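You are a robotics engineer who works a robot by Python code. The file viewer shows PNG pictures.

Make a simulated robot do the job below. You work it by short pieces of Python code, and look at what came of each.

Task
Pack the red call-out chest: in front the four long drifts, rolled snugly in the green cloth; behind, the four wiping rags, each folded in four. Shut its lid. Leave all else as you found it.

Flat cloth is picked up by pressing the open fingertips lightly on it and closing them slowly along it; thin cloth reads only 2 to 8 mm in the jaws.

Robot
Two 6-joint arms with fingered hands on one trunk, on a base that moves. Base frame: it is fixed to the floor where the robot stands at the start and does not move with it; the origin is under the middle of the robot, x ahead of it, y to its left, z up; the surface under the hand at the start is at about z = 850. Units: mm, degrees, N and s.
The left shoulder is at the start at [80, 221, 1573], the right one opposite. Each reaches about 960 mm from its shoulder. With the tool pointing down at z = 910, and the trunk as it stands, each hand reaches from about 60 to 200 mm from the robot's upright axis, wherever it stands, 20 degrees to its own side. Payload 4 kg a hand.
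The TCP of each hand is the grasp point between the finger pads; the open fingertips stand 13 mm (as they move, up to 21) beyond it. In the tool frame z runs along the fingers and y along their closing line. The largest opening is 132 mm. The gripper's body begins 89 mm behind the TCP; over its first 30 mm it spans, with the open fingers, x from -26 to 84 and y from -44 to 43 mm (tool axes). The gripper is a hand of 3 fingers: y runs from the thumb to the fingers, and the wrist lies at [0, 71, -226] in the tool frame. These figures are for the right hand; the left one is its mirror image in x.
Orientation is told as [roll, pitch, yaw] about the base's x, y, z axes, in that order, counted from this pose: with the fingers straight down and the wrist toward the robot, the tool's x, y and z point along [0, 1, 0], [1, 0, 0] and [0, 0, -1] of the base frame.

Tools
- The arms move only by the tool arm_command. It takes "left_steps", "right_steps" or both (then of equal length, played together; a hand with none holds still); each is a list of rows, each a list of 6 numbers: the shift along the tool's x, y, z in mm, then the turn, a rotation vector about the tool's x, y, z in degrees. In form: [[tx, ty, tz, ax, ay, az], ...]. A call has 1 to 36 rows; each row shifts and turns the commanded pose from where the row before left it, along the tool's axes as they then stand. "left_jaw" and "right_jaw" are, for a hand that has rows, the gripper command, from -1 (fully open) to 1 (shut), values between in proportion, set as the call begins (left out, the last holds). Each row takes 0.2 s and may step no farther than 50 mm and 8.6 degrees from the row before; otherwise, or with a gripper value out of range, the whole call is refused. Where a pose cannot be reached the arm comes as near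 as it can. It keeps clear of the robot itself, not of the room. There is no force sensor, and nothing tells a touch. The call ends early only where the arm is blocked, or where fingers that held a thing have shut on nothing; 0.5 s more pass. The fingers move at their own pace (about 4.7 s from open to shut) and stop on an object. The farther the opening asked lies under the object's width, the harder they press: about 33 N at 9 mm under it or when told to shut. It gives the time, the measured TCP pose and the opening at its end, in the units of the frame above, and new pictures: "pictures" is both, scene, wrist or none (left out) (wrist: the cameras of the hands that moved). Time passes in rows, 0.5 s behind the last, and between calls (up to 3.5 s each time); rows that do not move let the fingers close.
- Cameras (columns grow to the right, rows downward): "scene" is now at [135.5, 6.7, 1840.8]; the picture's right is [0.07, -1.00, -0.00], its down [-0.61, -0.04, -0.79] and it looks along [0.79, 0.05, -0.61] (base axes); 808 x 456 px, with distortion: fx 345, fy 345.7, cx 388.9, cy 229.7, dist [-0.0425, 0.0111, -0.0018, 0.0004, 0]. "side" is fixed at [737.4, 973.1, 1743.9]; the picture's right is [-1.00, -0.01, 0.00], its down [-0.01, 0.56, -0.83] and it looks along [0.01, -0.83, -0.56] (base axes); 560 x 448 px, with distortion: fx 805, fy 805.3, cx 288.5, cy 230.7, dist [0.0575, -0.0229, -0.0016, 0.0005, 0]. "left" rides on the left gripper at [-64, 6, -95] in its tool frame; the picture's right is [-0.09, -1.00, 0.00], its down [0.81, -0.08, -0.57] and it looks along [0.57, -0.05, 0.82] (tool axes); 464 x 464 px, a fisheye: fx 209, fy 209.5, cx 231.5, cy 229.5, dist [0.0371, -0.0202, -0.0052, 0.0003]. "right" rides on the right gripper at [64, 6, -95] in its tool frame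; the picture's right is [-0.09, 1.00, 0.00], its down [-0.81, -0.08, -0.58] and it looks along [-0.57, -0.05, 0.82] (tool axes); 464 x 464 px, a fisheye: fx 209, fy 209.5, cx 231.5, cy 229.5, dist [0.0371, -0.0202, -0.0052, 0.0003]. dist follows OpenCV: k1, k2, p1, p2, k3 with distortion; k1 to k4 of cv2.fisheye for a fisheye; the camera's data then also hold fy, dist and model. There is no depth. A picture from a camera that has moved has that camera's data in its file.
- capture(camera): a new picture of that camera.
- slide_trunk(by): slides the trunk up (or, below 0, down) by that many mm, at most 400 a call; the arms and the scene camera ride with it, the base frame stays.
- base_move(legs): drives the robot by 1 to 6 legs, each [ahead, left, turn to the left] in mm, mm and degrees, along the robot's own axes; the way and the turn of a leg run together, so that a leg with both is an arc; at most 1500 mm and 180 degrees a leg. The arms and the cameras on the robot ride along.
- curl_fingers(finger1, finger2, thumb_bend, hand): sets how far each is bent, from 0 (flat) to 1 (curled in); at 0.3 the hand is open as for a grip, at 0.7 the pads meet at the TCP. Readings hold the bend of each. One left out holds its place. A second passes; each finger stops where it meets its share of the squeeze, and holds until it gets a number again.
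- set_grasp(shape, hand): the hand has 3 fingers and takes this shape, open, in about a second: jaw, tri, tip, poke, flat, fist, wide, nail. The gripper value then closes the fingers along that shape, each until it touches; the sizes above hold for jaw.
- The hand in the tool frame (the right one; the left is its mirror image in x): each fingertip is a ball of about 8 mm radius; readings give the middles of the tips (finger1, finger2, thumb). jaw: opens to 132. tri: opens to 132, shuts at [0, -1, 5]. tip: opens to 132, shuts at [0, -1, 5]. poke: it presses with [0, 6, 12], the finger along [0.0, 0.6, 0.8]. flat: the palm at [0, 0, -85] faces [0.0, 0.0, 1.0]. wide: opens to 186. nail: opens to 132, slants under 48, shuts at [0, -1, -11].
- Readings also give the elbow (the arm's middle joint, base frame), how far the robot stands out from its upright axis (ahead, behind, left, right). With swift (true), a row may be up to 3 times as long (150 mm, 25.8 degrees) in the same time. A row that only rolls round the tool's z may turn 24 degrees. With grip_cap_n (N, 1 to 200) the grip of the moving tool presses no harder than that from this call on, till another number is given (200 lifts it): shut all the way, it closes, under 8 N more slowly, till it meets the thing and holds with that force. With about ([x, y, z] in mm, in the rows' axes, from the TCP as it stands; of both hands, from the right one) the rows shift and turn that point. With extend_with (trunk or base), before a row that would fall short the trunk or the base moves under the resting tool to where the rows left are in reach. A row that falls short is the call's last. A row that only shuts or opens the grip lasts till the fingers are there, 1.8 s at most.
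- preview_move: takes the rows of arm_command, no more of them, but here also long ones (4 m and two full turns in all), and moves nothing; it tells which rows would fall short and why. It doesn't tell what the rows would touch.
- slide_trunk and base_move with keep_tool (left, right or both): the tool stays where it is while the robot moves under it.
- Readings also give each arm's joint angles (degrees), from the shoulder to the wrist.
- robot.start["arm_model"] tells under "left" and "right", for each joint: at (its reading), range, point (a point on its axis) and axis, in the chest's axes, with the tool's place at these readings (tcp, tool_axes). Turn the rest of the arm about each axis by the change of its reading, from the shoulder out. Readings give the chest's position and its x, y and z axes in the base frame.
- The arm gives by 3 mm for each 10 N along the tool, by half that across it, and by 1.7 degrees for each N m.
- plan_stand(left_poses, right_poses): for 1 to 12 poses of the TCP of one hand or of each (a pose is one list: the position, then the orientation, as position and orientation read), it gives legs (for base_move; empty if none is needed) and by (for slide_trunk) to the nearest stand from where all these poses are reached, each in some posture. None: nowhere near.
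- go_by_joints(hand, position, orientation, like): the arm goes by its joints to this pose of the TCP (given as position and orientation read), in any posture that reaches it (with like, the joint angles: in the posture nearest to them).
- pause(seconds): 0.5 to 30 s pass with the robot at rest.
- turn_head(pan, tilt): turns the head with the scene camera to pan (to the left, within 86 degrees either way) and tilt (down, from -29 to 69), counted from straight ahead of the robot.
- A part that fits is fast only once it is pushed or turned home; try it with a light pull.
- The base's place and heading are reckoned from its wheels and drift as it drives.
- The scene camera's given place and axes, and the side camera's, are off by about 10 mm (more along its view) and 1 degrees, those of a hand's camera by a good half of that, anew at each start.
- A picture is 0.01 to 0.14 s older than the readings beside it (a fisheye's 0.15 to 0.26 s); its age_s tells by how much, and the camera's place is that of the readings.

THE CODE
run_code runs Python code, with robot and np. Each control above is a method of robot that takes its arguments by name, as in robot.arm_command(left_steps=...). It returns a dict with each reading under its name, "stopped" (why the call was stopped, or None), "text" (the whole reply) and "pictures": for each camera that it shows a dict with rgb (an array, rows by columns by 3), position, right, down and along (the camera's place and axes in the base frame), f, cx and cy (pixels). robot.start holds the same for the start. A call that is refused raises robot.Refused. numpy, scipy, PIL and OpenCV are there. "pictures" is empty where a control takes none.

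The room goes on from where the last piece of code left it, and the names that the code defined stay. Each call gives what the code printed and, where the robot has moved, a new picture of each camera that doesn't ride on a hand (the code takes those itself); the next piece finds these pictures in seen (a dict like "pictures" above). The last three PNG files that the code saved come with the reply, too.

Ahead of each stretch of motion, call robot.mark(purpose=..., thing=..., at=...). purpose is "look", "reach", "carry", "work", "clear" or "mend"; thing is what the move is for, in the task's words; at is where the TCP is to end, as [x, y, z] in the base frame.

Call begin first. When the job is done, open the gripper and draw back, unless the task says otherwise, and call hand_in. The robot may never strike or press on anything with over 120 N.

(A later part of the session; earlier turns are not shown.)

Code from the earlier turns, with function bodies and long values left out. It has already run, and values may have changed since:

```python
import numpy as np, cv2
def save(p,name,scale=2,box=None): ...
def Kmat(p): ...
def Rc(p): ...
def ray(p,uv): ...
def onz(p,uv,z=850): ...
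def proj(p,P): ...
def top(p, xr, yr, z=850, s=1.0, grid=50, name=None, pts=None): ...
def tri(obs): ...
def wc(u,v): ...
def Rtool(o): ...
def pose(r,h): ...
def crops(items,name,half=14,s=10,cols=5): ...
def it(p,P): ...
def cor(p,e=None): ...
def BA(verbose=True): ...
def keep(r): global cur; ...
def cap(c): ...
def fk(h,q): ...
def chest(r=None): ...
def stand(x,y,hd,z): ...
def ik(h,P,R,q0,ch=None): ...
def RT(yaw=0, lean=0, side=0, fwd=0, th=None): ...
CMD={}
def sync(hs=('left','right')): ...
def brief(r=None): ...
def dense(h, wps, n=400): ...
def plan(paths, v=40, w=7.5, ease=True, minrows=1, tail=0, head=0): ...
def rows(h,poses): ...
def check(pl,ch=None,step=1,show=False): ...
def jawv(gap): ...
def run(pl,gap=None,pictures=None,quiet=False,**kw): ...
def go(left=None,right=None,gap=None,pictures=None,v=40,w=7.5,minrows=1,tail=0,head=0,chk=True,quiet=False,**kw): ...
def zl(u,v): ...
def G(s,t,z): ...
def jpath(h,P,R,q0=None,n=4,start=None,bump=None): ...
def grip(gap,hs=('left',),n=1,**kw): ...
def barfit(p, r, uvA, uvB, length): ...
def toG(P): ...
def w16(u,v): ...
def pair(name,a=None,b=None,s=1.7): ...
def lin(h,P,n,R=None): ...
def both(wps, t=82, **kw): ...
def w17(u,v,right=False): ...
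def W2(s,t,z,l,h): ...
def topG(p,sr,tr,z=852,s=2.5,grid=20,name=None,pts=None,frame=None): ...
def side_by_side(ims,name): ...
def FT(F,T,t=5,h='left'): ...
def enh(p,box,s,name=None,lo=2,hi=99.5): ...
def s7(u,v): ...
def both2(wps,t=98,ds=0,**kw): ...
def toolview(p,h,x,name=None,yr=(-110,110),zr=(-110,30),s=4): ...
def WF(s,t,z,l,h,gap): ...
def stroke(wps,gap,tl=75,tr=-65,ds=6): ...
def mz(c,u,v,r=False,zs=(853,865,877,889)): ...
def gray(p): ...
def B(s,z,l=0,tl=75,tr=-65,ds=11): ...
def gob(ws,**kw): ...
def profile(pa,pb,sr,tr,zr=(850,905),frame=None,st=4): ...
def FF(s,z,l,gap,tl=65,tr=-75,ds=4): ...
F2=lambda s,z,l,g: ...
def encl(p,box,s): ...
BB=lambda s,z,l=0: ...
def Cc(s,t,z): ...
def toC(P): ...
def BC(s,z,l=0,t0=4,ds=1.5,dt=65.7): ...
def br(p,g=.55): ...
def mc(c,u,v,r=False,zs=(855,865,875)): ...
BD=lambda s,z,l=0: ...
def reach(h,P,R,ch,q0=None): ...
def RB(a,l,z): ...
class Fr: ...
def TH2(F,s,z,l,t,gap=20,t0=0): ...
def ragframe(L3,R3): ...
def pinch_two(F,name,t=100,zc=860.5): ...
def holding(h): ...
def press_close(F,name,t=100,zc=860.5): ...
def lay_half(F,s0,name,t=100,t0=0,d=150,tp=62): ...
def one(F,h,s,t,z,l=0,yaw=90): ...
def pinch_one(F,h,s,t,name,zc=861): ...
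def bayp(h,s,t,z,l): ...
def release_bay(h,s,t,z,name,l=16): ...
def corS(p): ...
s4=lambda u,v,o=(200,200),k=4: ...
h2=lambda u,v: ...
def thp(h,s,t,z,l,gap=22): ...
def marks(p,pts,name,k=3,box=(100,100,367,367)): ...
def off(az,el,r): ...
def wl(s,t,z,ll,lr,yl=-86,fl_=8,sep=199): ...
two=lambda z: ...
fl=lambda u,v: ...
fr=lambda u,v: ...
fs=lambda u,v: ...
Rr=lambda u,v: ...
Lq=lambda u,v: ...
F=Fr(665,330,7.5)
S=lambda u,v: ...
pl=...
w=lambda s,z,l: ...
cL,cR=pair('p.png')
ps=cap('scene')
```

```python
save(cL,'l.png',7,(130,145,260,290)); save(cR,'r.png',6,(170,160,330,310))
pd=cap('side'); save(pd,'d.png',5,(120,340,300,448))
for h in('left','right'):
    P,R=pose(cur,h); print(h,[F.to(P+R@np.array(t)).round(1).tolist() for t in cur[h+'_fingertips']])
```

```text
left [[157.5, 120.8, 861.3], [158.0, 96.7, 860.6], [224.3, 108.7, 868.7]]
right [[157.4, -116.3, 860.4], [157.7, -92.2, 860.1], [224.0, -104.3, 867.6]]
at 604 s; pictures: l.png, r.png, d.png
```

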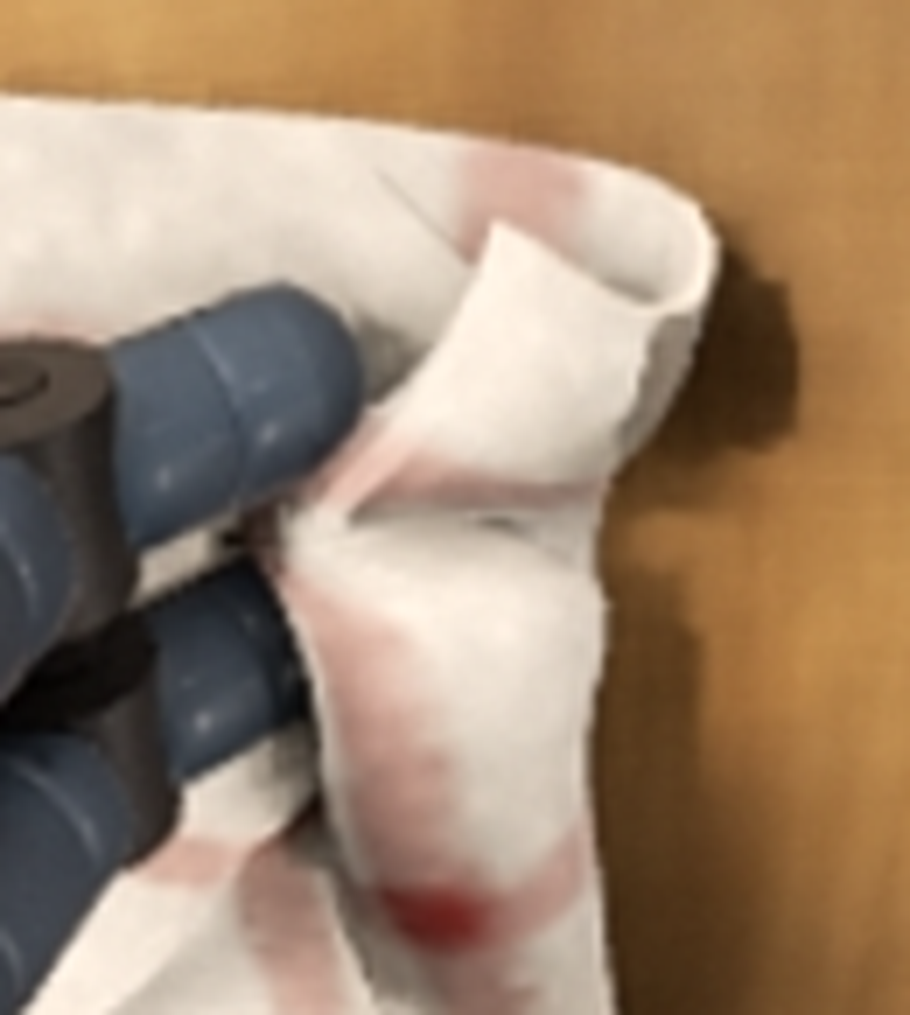

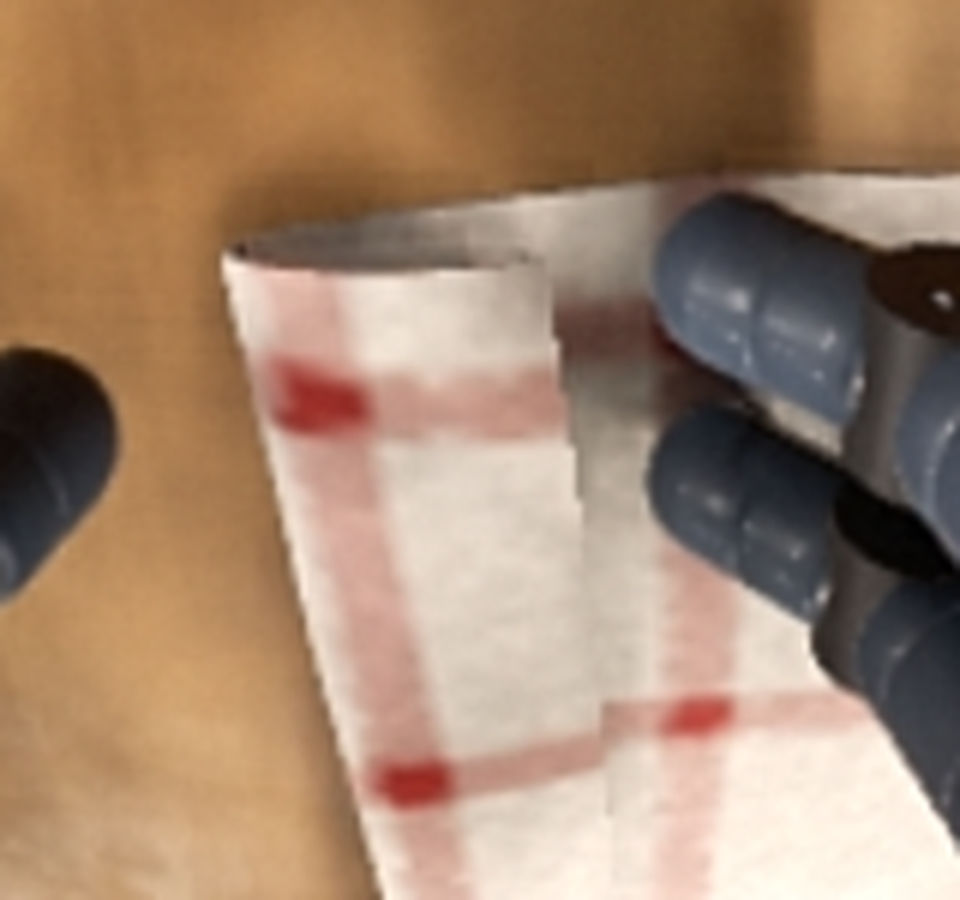

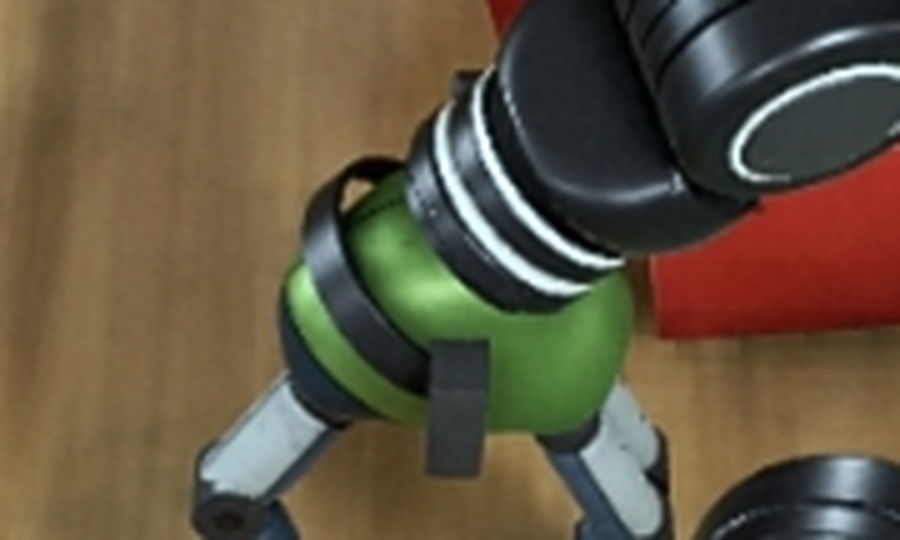

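```python
R6=lambda u,v:s4(u,v,(170,160),6)
for uv,z in[((548,260),855),((580,500),854),((602,710),854),((225,258),862),((650,180),852)]:
    print(uv,F.to(onz(cor(cR),R6(*uv),z)[0]).round(1))
robot.mark(purpose='mend',thing='white wiping rag',at=F(162,-100,895).round().tolist())
pl={h:[F.two(s,z,l,t)[i] for s,z,l,t in[(186,874,6,106),(180,884,5,106),(173,893,3,105),(167,897,1.5,104),(163,897,0,103),(162,896,0,103),(162,895,0,103)]] for i,h in enumerate(('left','right'))}
run({h:pl[h][:2] for h in pl},quiet=True) if False else None
run(pl,gap=14)
cL,cR=pair('p.png')
ps=cap('scene'); topG(ps,(-100,240),(-170,170),853,2.6,20,'t.png',frame=F.f)
```

```text
(548, 260) [ 173.4 -112.1  855. ]
(580, 500) [170.1 -82.1 854. ]
(602, 710) [166.6 -47.8 854. ]
(225, 258) [ 202.8 -116.9  862. ]
(650, 180) [ 163.5 -119.   852. ]
t 606.2 stopped: None base [161.9, 247.3, 7.9] chest z 1508.3
  left [811.7, 455.2, 894.3] [0.2, 0.1, -172.6] gap 13.9 meas-cmd [-0.5  1.9 -0.7] q [-11.0, 24.0, 63.0, -9.0, -47.0, -165.0] tips [[-11.3, 15.1, 4.7], [11.7, 14.5, 4.8], [0.2, -16.1, 3.9]]
  right [838.5, 251.3, 894.8] [0.0, -0.1, -172.3] gap 13.7 meas-cmd [-0.6  2.3 -0.2] q [-15.0, 25.0, 60.0, -13.0, -47.0, -160.0] tips [[12.8, 14.0, 5.5], [-13.0, 15.0, 4.2], [-0.6, -16.4, 3.5]]
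at 606 s; pictures: scene, side, p.png, t.png
```

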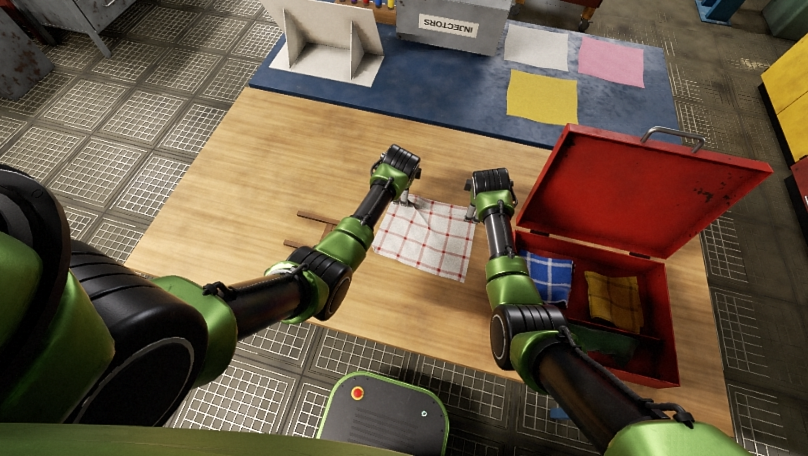

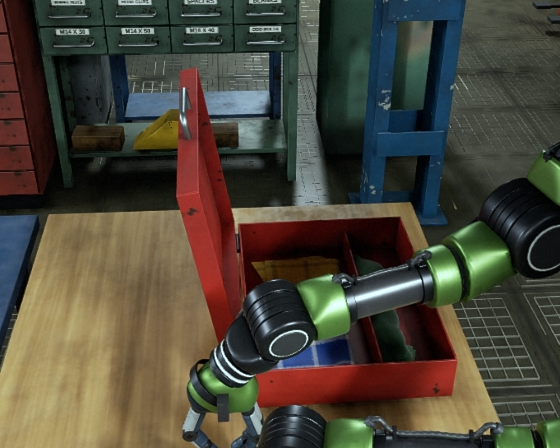

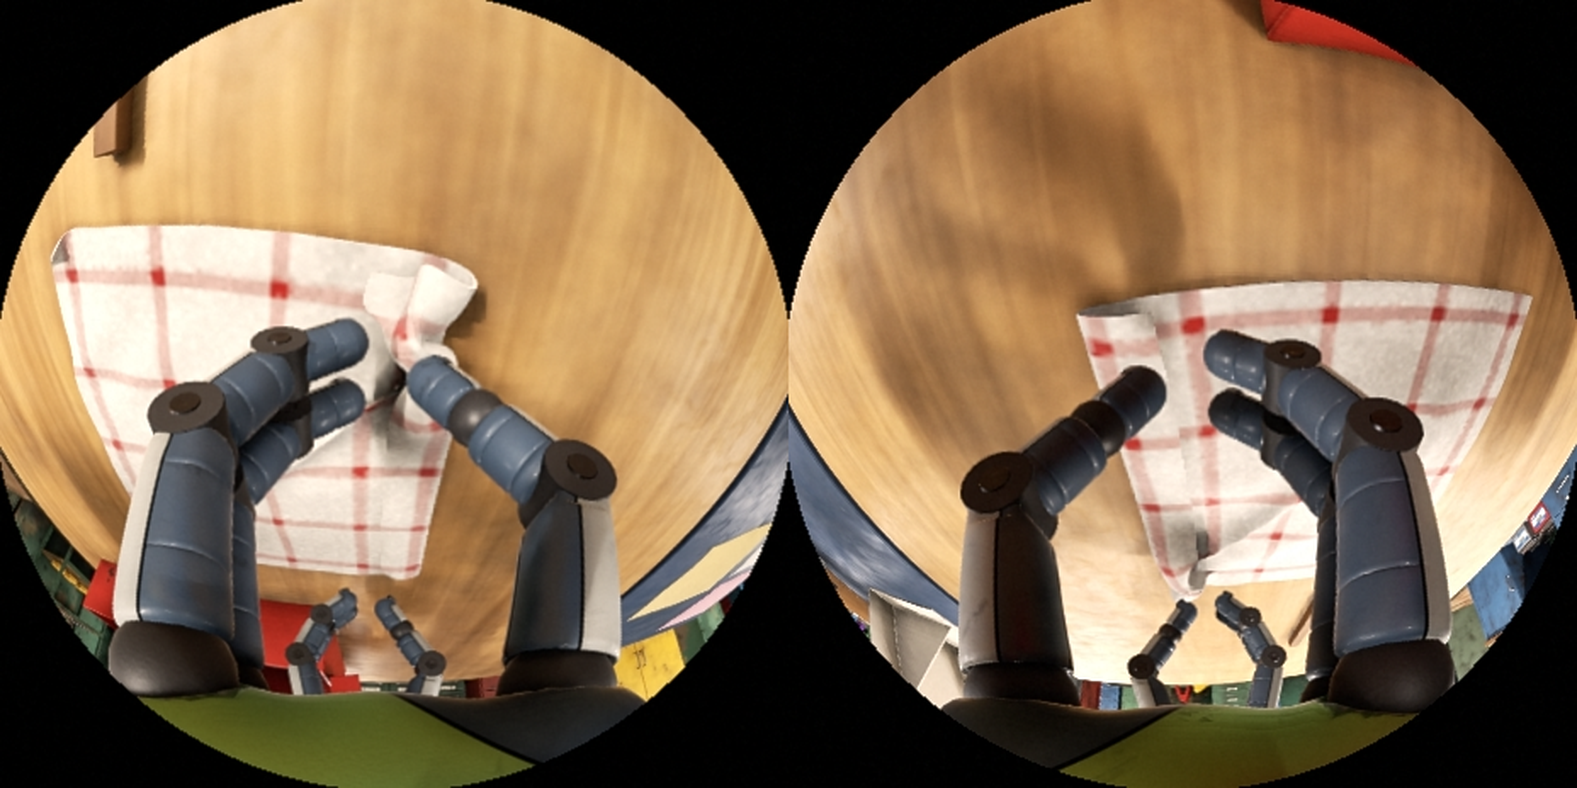

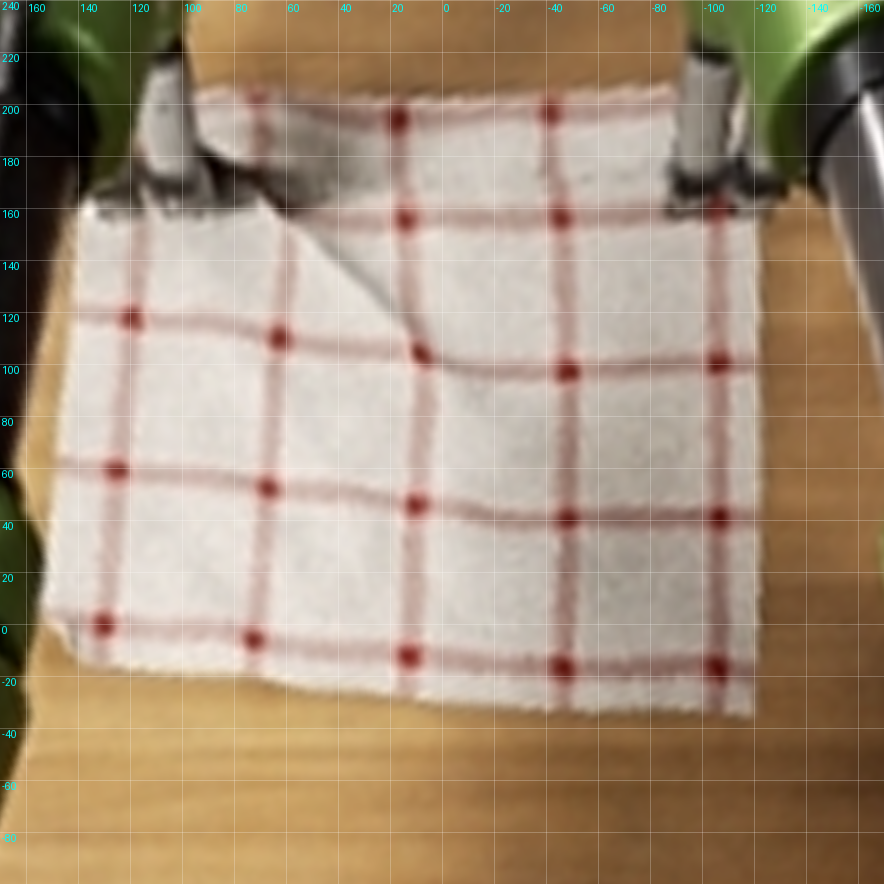

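```python
save(cL,'l.png',8,(185,135,305,275)); save(cR,'r.png',7,(150,160,290,370))
```

```text
at 606 s; pictures: l.png, r.png
```

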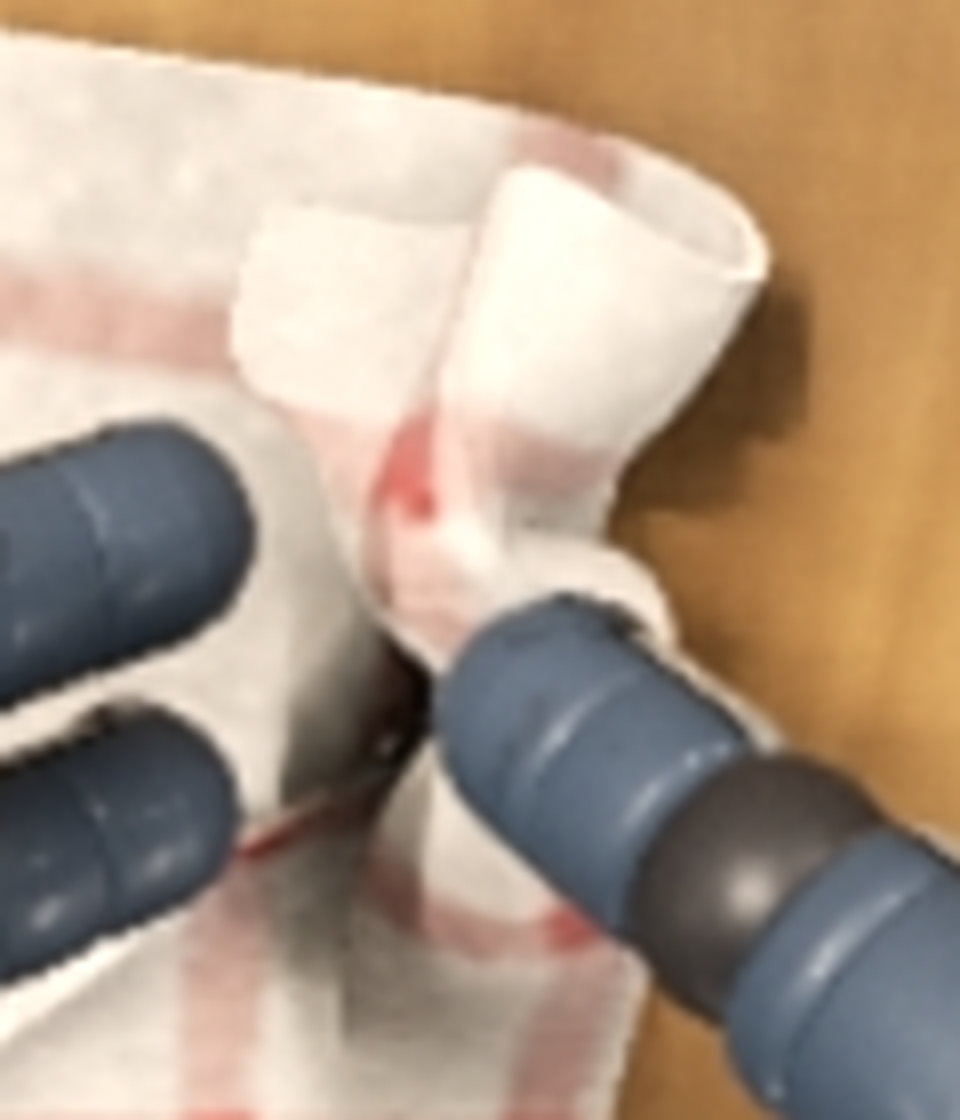

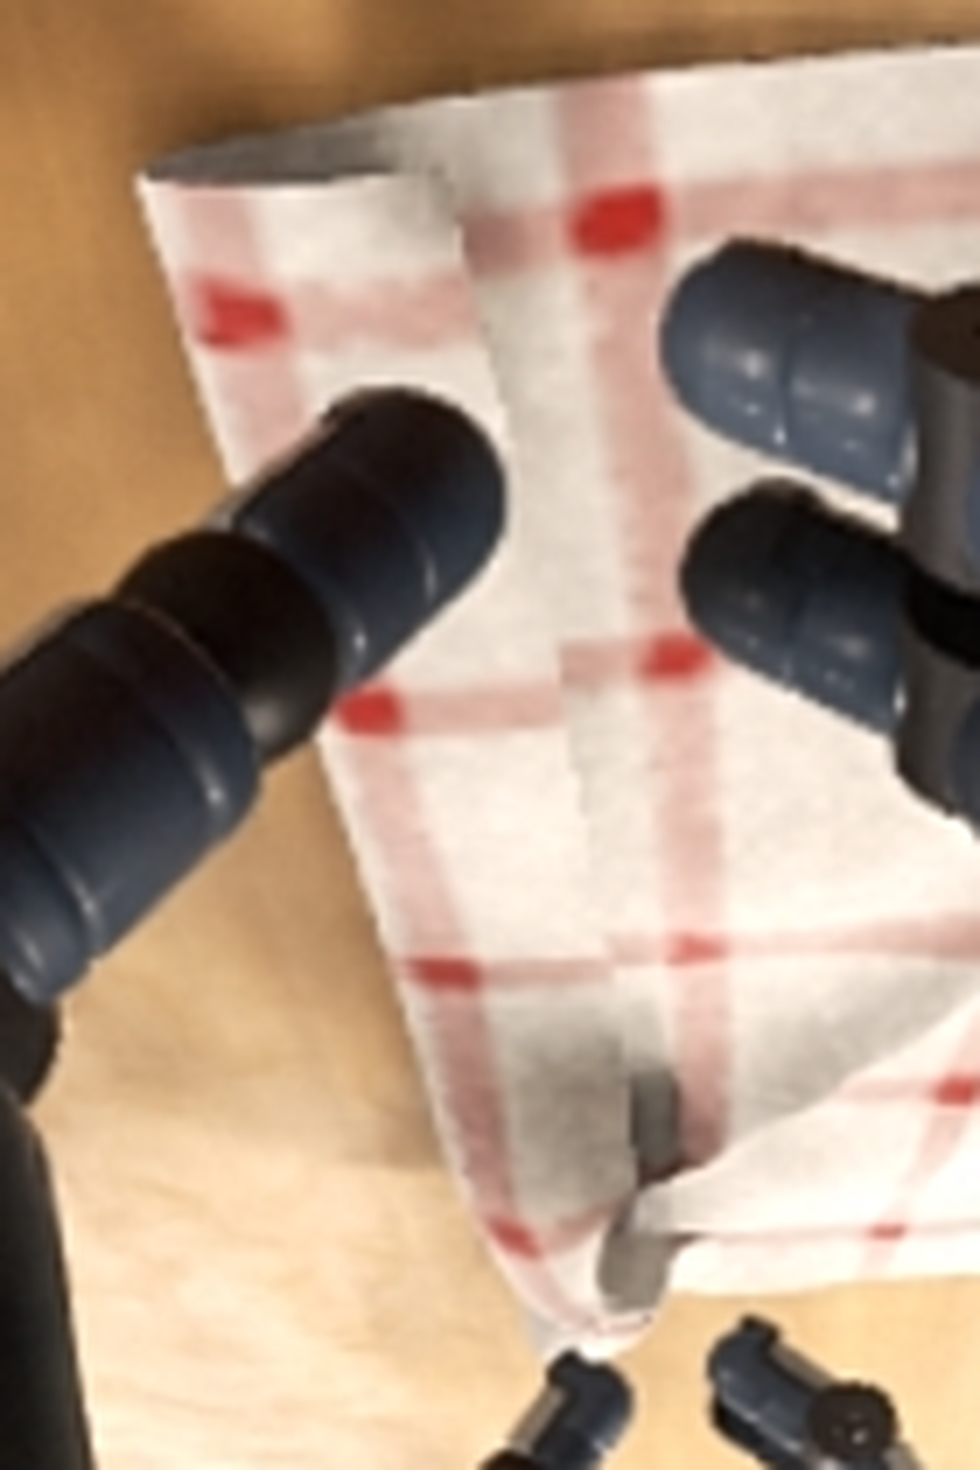

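```python
wr=lambda s,z,l=0,t=100:F.two(s,z,l,t)[1]
check({'right':[wr(205,861.5)]})
robot.mark(purpose='mend',thing='white wiping rag',at=wr(195,862)[0].round().tolist())
go(right=[wr(165,873)],v=14,quiet=True)
go(right=[wr(165,862.3)],v=5,quiet=True)
print(cur['right_position'],F.to(pose(cur,'right')[0]).round(1))
a0=cap('right')
run({'right':[wr(165+2.6*k,862.3) for k in range(1,9)]},gap=56)
a1=cap('right'); pair('p.png',a0,a1)
P,R=pose(cur,'right'); print([F.to(P+R@np.array(t)).round(1).tolist() for t in cur['right_fingertips']])
ps=cap('scene'); topG(ps,(-60,280),(-170,170),853,2.6,20,'t.png',frame=F.f)
```

```text
check right 1 rows err 0.0 jump 35 min [ -14.   42.   25.  -18.  -29. -153.] max [ -14.   42.   25.  -18.  -29. -153.]
 check right 2 rows err 0.0 jump 5 min [ -15.   27.   52.  -14.  -44. -159.] max [ -14.   28.   55.  -13.  -42. -158.]
 check right 4 rows err 0.0 jump 3 min [ -15.   28.   49.  -15.  -41. -158.] max [ -15.   29.   51.  -14.  -39. -157.]
[842.6, 254.7, 865.3] [166.3 -97.8 865.3]
t 610.6 stopped: None base [161.9, 247.3, 7.9] chest z 1508.3
  left [811.3, 455.4, 894.6] [0.2, 0.2, -172.6] gap 14.3 meas-cmd [-0.9  2.1 -0.4] q [-11.0, 24.0, 62.0, -9.0, -47.0, -165.0] tips [[-11.3, 15.1, 4.7], [11.7, 14.5, 4.8], [0.2, -16.1, 3.9]]
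  right [862.5, 257.8, 865.0] [-0.1, 0.1, -172.4] gap 30.9 meas-cmd [0.2 2.7 2.7] q [-14.0, 33.0, 42.0, -15.0, -37.0, -157.0] tips [[11.9, 26.3, 5.2], [-11.8, 17.1, 4.1], [0.9, -22.6, 2.5]]
[[160.1, -109.3, 859.7], [169.3, -85.6, 860.9], [209.0, -98.2, 862.5]]
at 611 s; pictures: scene, side, p.png, t.png
```

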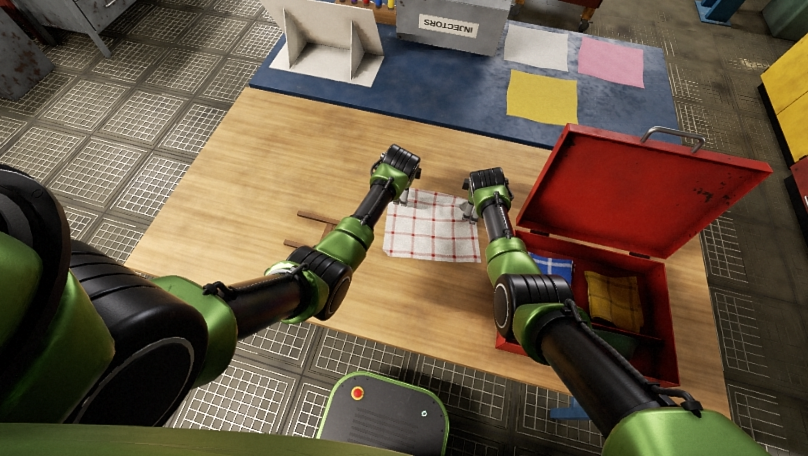

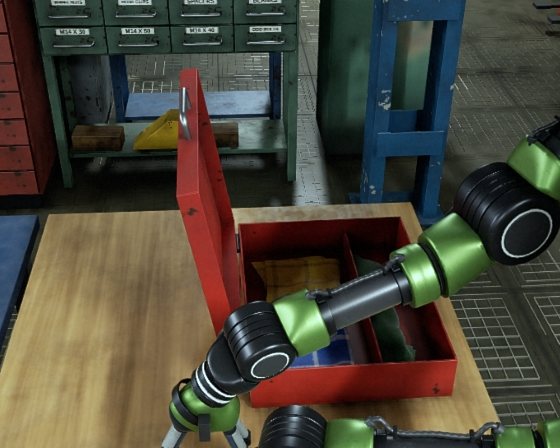

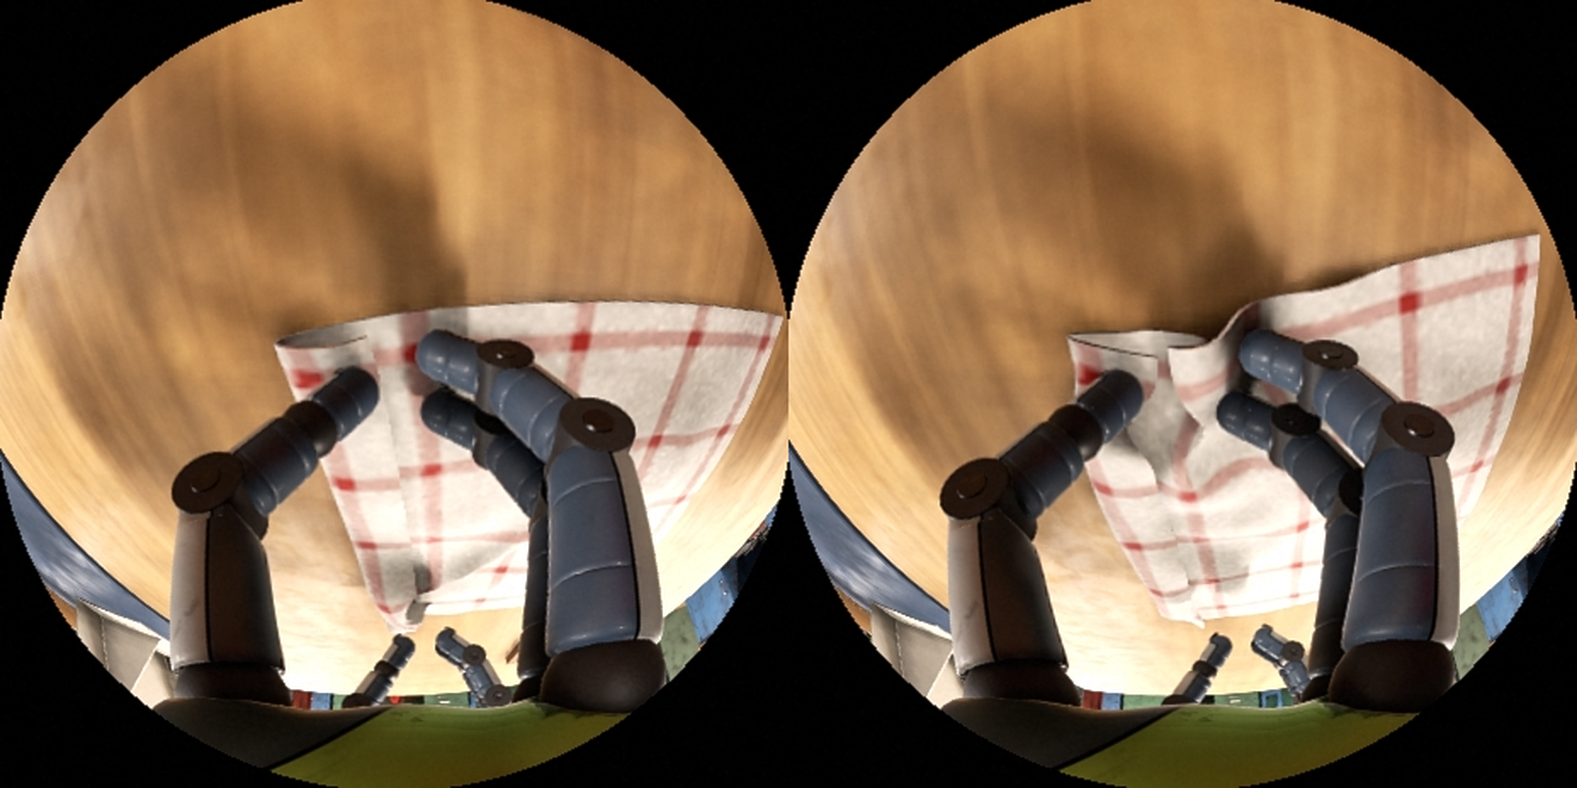

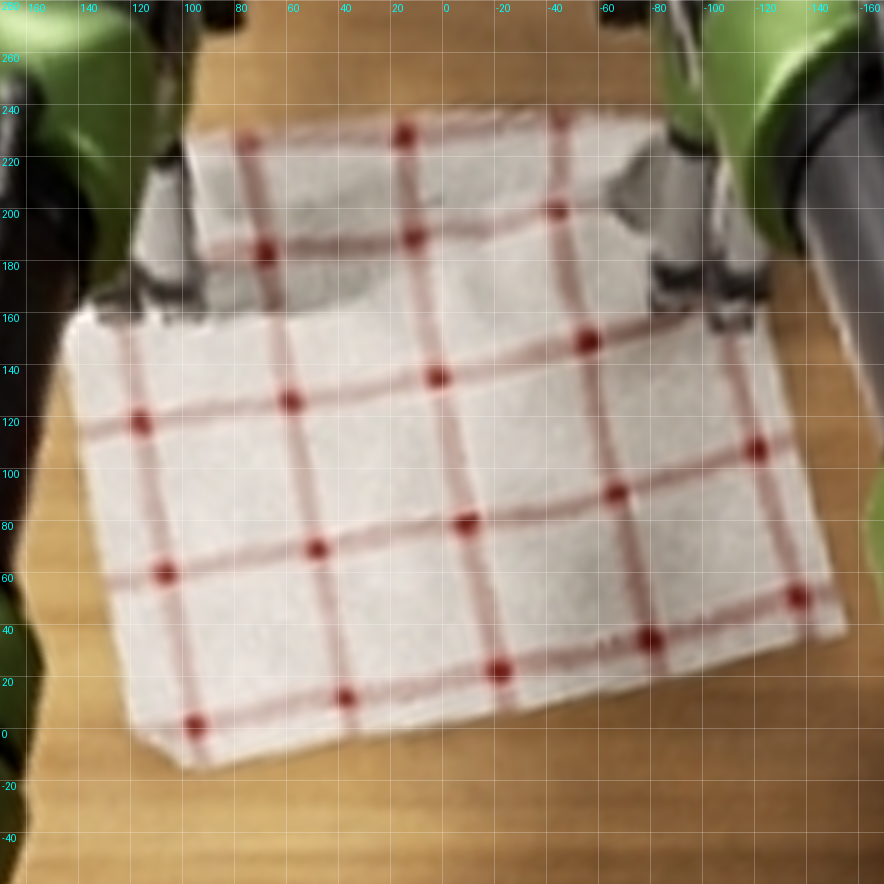

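```python
cR=cap('right'); cL=cap('left')
save(cR,'r.png',6,(140,150,320,380)); save(cL,'l.png',6,(180,120,340,360))
print(cur['text'][:1500])
```

```text
time: 610.6
left_position: [811.3, 455.4, 894.6]
left_orientation: [0.2, 0.2, -172.6]
left_finger_gap: 14.3
left_shape: jaw
left_bend: [0.66, 0.66, 0.65]
left_fingertips: [[-11.3, 15.1, 4.7], [11.7, 14.5, 4.8], [0.2, -16.1, 3.9]]
left_joint angles: [-11.0, 23.9, 0.0, 62.4, -9.2, -46.9, -165.4]
left_elbow: [399.0, 466.0, 1181.0]
right_position: [862.5, 257.8, 865.0]
right_orientation: [-0.1, 0.1, -172.4]
right_finger_gap: 30.9
right_shape: jaw
right_bend: [0.59, 0.65, 0.6]
right_fingertips: [[11.9, 26.3, 5.2], [-11.8, 17.1, 4.1], [0.9, -22.6, 2.5]]
right_joint angles: [-14.3, 33.0, 0.0, 42.5, -15.3, -37.1, -156.6]
right_elbow: [491.0, 127.0, 1215.0]
right joints allow a turn about the tool's z of: [40.0, 0.0]
trunk travel left (down, up): [-761.0, 79.0]
robot x, y, heading: [161.9, 247.3, 7.9]
stands out: [760.0, 290.0, 300.0, 310.0]
chest position: [166.9, 247.4, 1508.3]
chest axes: [[0.9909, 0.1348, -0.0024], [-0.1348, 0.9909, -0.0003], [0.0023, 0.0006, 1.0]]
head pan, tilt: [15.0, 62.0]
at 611 s; pictures: r.png, l.png
```

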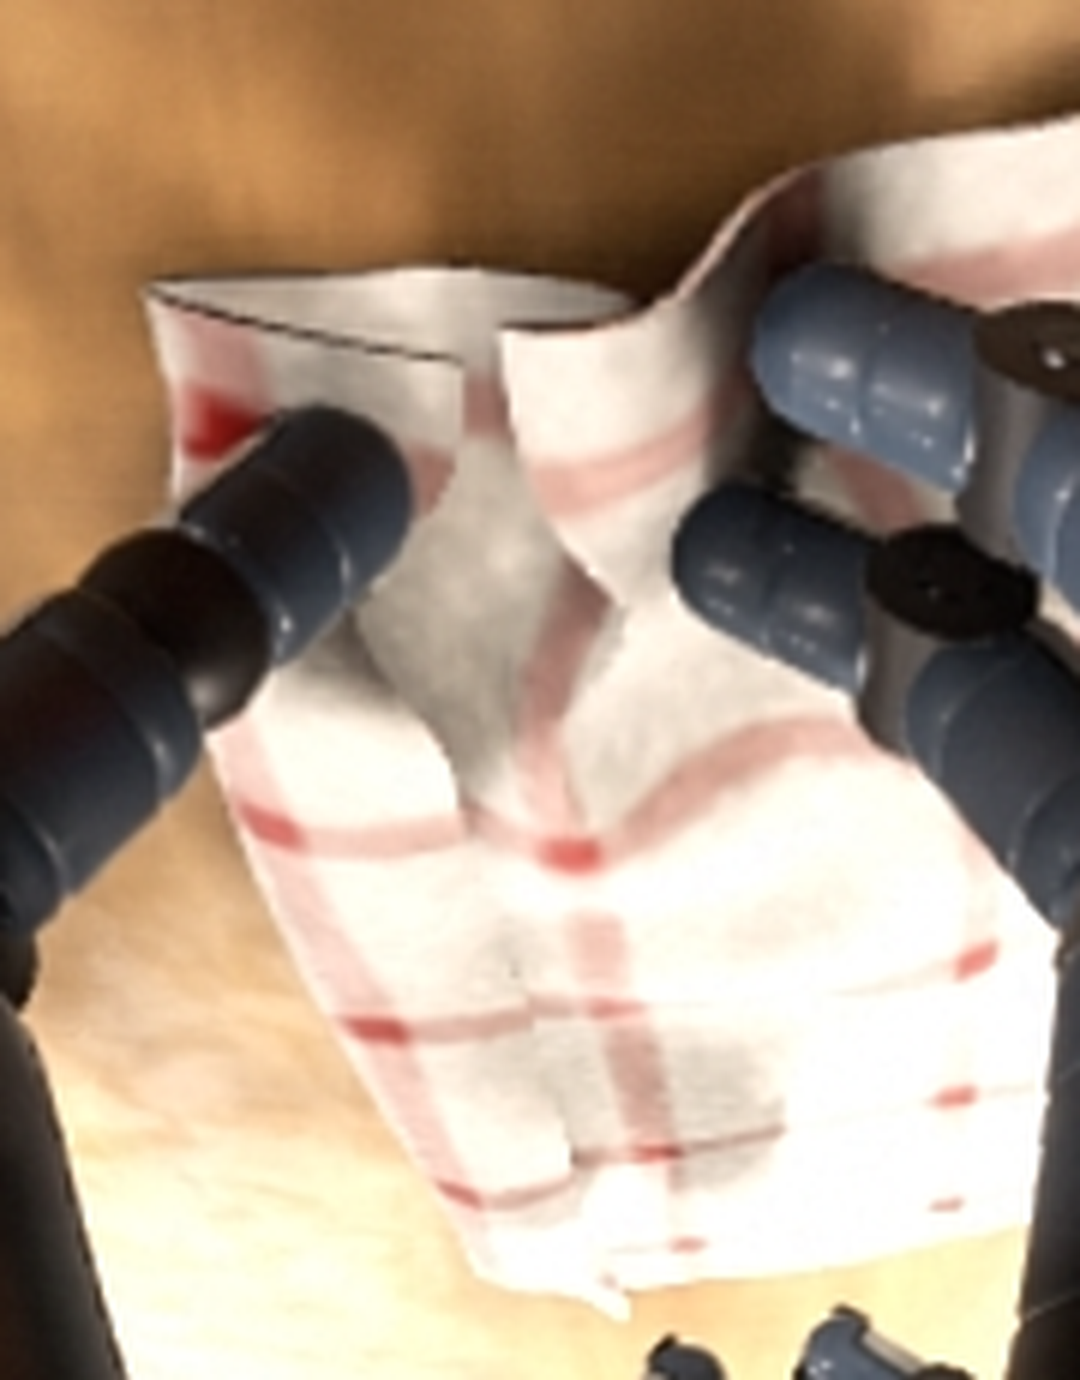

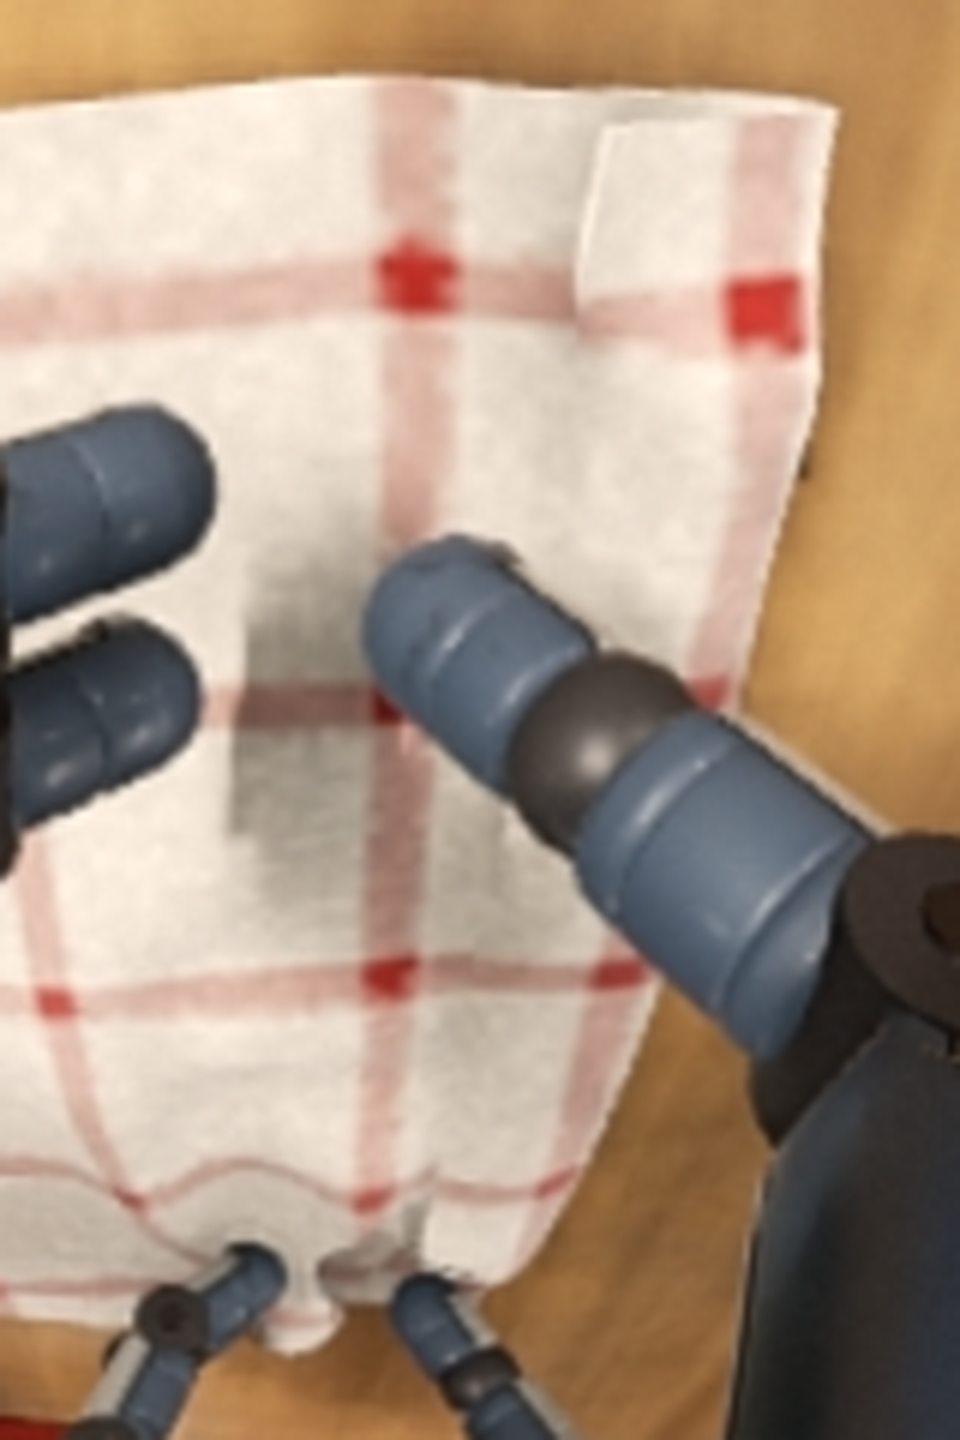

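```python
c=F(140,0,0); F2=Fr(c[0],c[1],17.5)
robot.mark(purpose='reach',thing='white wiping rag',at=F2(0,100,915).round().tolist())
w2=F2.two(0,920,0,102)
go(left=[(CMD['left'][0]+[0,0,4],CMD['left'][1]),(CMD['left'][0]+[-8,0,12],CMD['left'][1]),w2[0]],right=[wr(186,872),wr(182,895),w2[1]],v=12,gap=30)
cL,cR=pair('p.png')
ps=cap('scene'); topG(ps,(-170,170),(-170,170),853,2.6,20,'t.png',frame=F2.f)
```

```text
check left 7 rows err 0.0 jump 5 min [ -14.   18.   61.  -18.  -57. -165.] max [ -11.   25.   75.   -9.  -47. -152.]
 check right 7 rows err 6.2 jump 5 min [ -14.   24.   41.  -15.  -50. -172.] max [ -14.   34.   65.   -5.  -37. -157.]
Traceback (most recent call last):
  File "code225", line 4, in <module>
    go(left=[(CMD['left'][0]+[0,0,4],CMD['left'][1]),(CMD['left'][0]+[-8,0,12],CMD['left'][1]),w2[0]],right=[wr(186,872),wr(182,895),w2[1]],v=12,gap=30)
    ~~^^^^^^^^^^^^^^^^^^^^^^^^^^^^^^^^^^^^^^^^^^^^^^^^^^^^^^^^^^^^^^^^^^^^^^^^^^^^^^^^^^^^^^^^^^^^^^^^^^^^^^^^^^^^^^^^^^^^^^^^^^^^^^^^^^^^^^^^^^^^^^^^^^
  File "code8", line 77, in go
    if chk and not check(pl): raise RuntimeError('path not reachable')
                              ^^^^^^^^^^^^^^^^^^^^^^^^^^^^^^^^^^^^^^^^
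RuntimeError: path not reachable
at 611 s; pictures: none, as the robot has not moved
```

```python
w2=[F2.two(0,920,0,102)[0],(F2(0,-102,920),RT(180,0,th=13.5))]
go(left=[(CMD['left'][0]+[0,0,4],CMD['left'][1]),(CMD['left'][0]+[-8,0,12],CMD['left'][1]),w2[0]],right=[wr(186,872),wr(182,895),w2[1]],v=12,gap=30)
cL,cR=pair('p.png')
ps=cap('scene'); topG(ps,(-170,170),(-170,170),853,2.6,20,'t.png',frame=F2.f)
```

```text
check left 7 rows err 0.0 jump 5 min [ -14.   18.   61.  -18.  -57. -165.] max [ -11.   25.   75.   -9.  -47. -152.]
 check right 7 rows err 0.0 jump 5 min [ -14.   25.   41.  -15.  -50. -169.] max [ -14.   34.   65.   -7.  -37. -157.]
t 612.8 stopped: None base [161.9, 247.3, 7.9] chest z 1508.3
  left [773.1, 448.2, 919.4] [0.3, 0.2, -162.5] gap 30.0 meas-cmd [-0.   2.6 -0.6] q [-14.0, 17.0, 77.0, -17.0, -57.0, -152.0] tips [[-12.3, 23.5, 5.3], [11.3, 23.4, 4.6], [0.4, -23.8, 4.6]]
  right [834.2, 253.0, 920.1] [0.0, 0.0, -166.6] gap 30.1 meas-cmd [-0.3  2.   0.1] q [-14.0, 24.0, 67.0, -7.0, -51.0, -169.0] tips [[12.0, 22.6, 4.4], [-11.9, 22.9, 4.6], [0.3, -24.5, 4.4]]
at 613 s; pictures: scene, side, p.png, t.png
```

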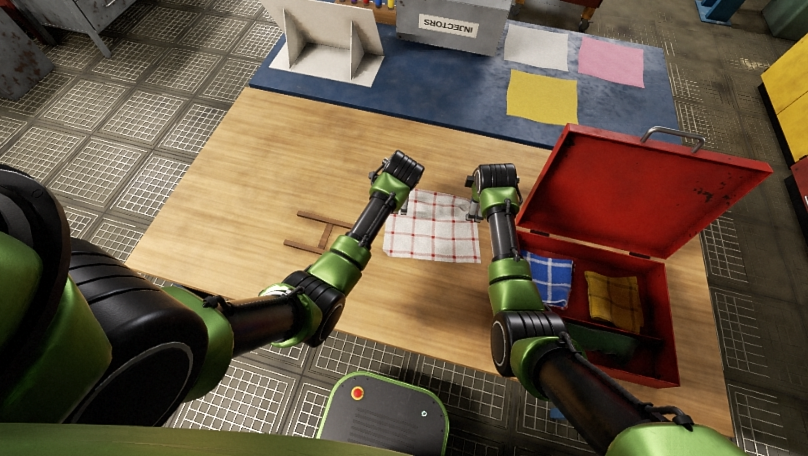

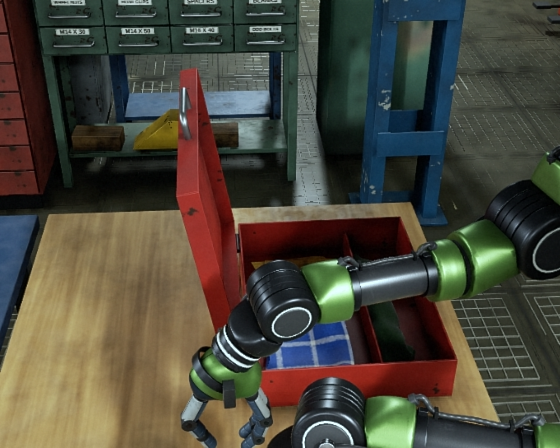

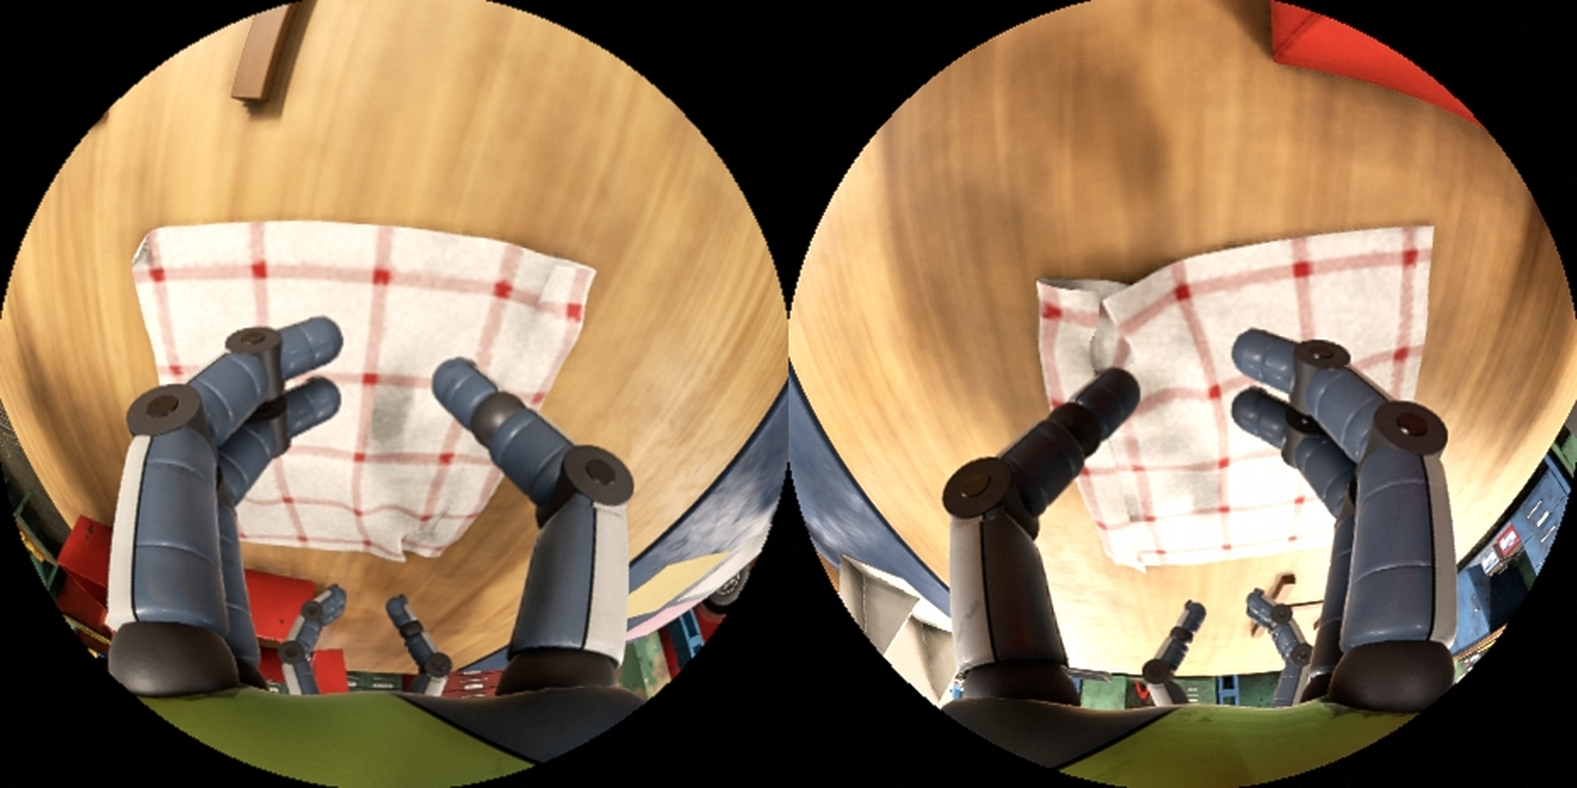

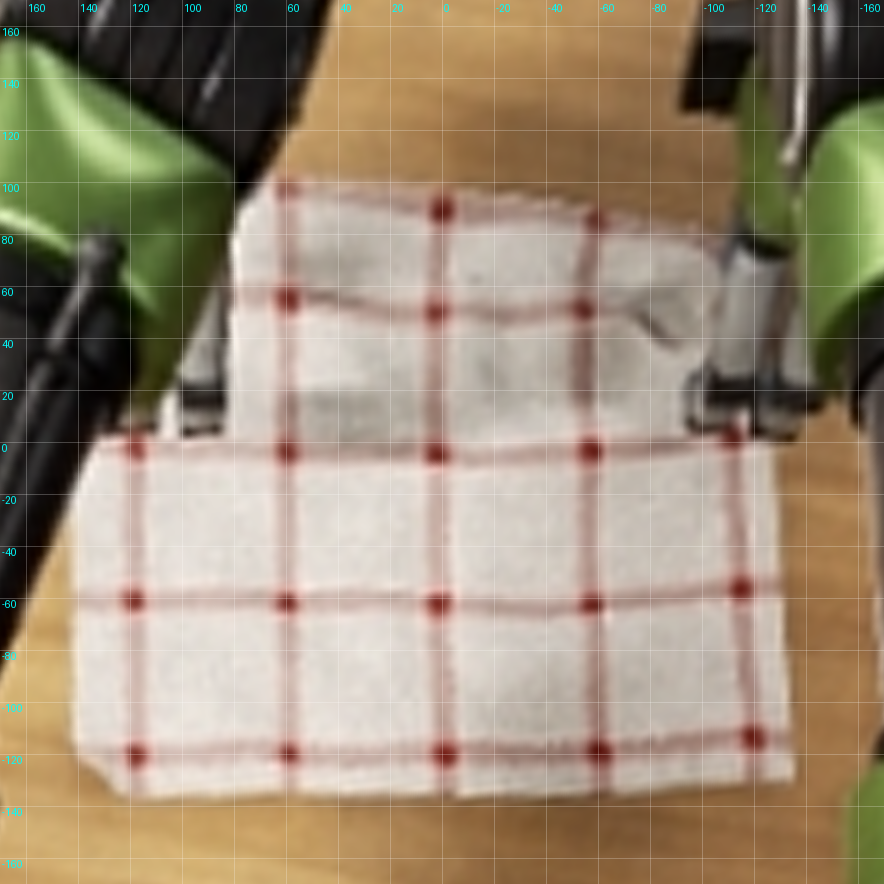

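```python
W2=lambda z:[F2.two(0,z,0,101)[0],(F2(2,-96,z),RT(180,0,th=14))]
robot.mark(purpose='reach',thing='white wiping rag',at=F2(0,101,861).round().tolist())
gob([W2(873)],v=25,quiet=True)
gob([W2(861)],v=5,quiet=True)
print([F2.to(pose(cur,h)[0]).round(1) for h in('left','right')])
robot.mark(purpose='work',thing='white wiping rag',at=F2(0,101,861).round().tolist())
grip(0,('left','right'),n=9,grip_cap_n=15)
print(holding('left'),holding('right'))
cL,cR=pair('p.png')
```

```text
check left 2 rows err 0.0 jump 6 min [ -14.   19.   65.  -20.  -53. -150.] max [ -14.   19.   70.  -19.  -49. -148.]
 check right 2 rows err 0.0 jump 7 min [ -14.   25.   54.   -8.  -46. -169.] max [ -14.   27.   60.   -7.  -41. -168.]
 check left 4 rows err 0.0 jump 2 min [ -14.   19.   63.  -21.  -49. -148.] max [ -14.   20.   65.  -20.  -47. -147.]
 check right 4 rows err 0.0 jump 2 min [ -14.   27.   51.   -8.  -41. -168.] max [ -14.   28.   53.   -8.  -39. -167.]
[array([2.000e-01, 1.027e+02, 8.646e+02]), array([  3.7, -94. , 865.2])]
t 619.2 stopped: None base [161.9, 247.3, 7.9] chest z 1508.3
  left [773.8, 446.4, 864.5] [0.4, 0.2, -162.6] gap 0.0 meas-cmd [0.4 1.8 3.5] q [-14.0, 19.0, 65.0, -20.0, -48.0, -148.0] tips [[-12.3, 9.5, 5.0], [11.9, 11.5, 5.2], [0.0, -4.4, 4.3]]
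  right [835.7, 260.3, 865.5] [0.0, 0.3, -166.1] gap 0.0 meas-cmd [1.1 3.  4.5] q [-15.0, 27.0, 53.0, -9.0, -40.0, -167.0] tips [[12.3, 3.7, 5.7], [-12.7, 2.2, 6.6], [-0.2, -9.5, 2.8]]
14.9 12.45
at 619 s; pictures: scene, side, p.png
```

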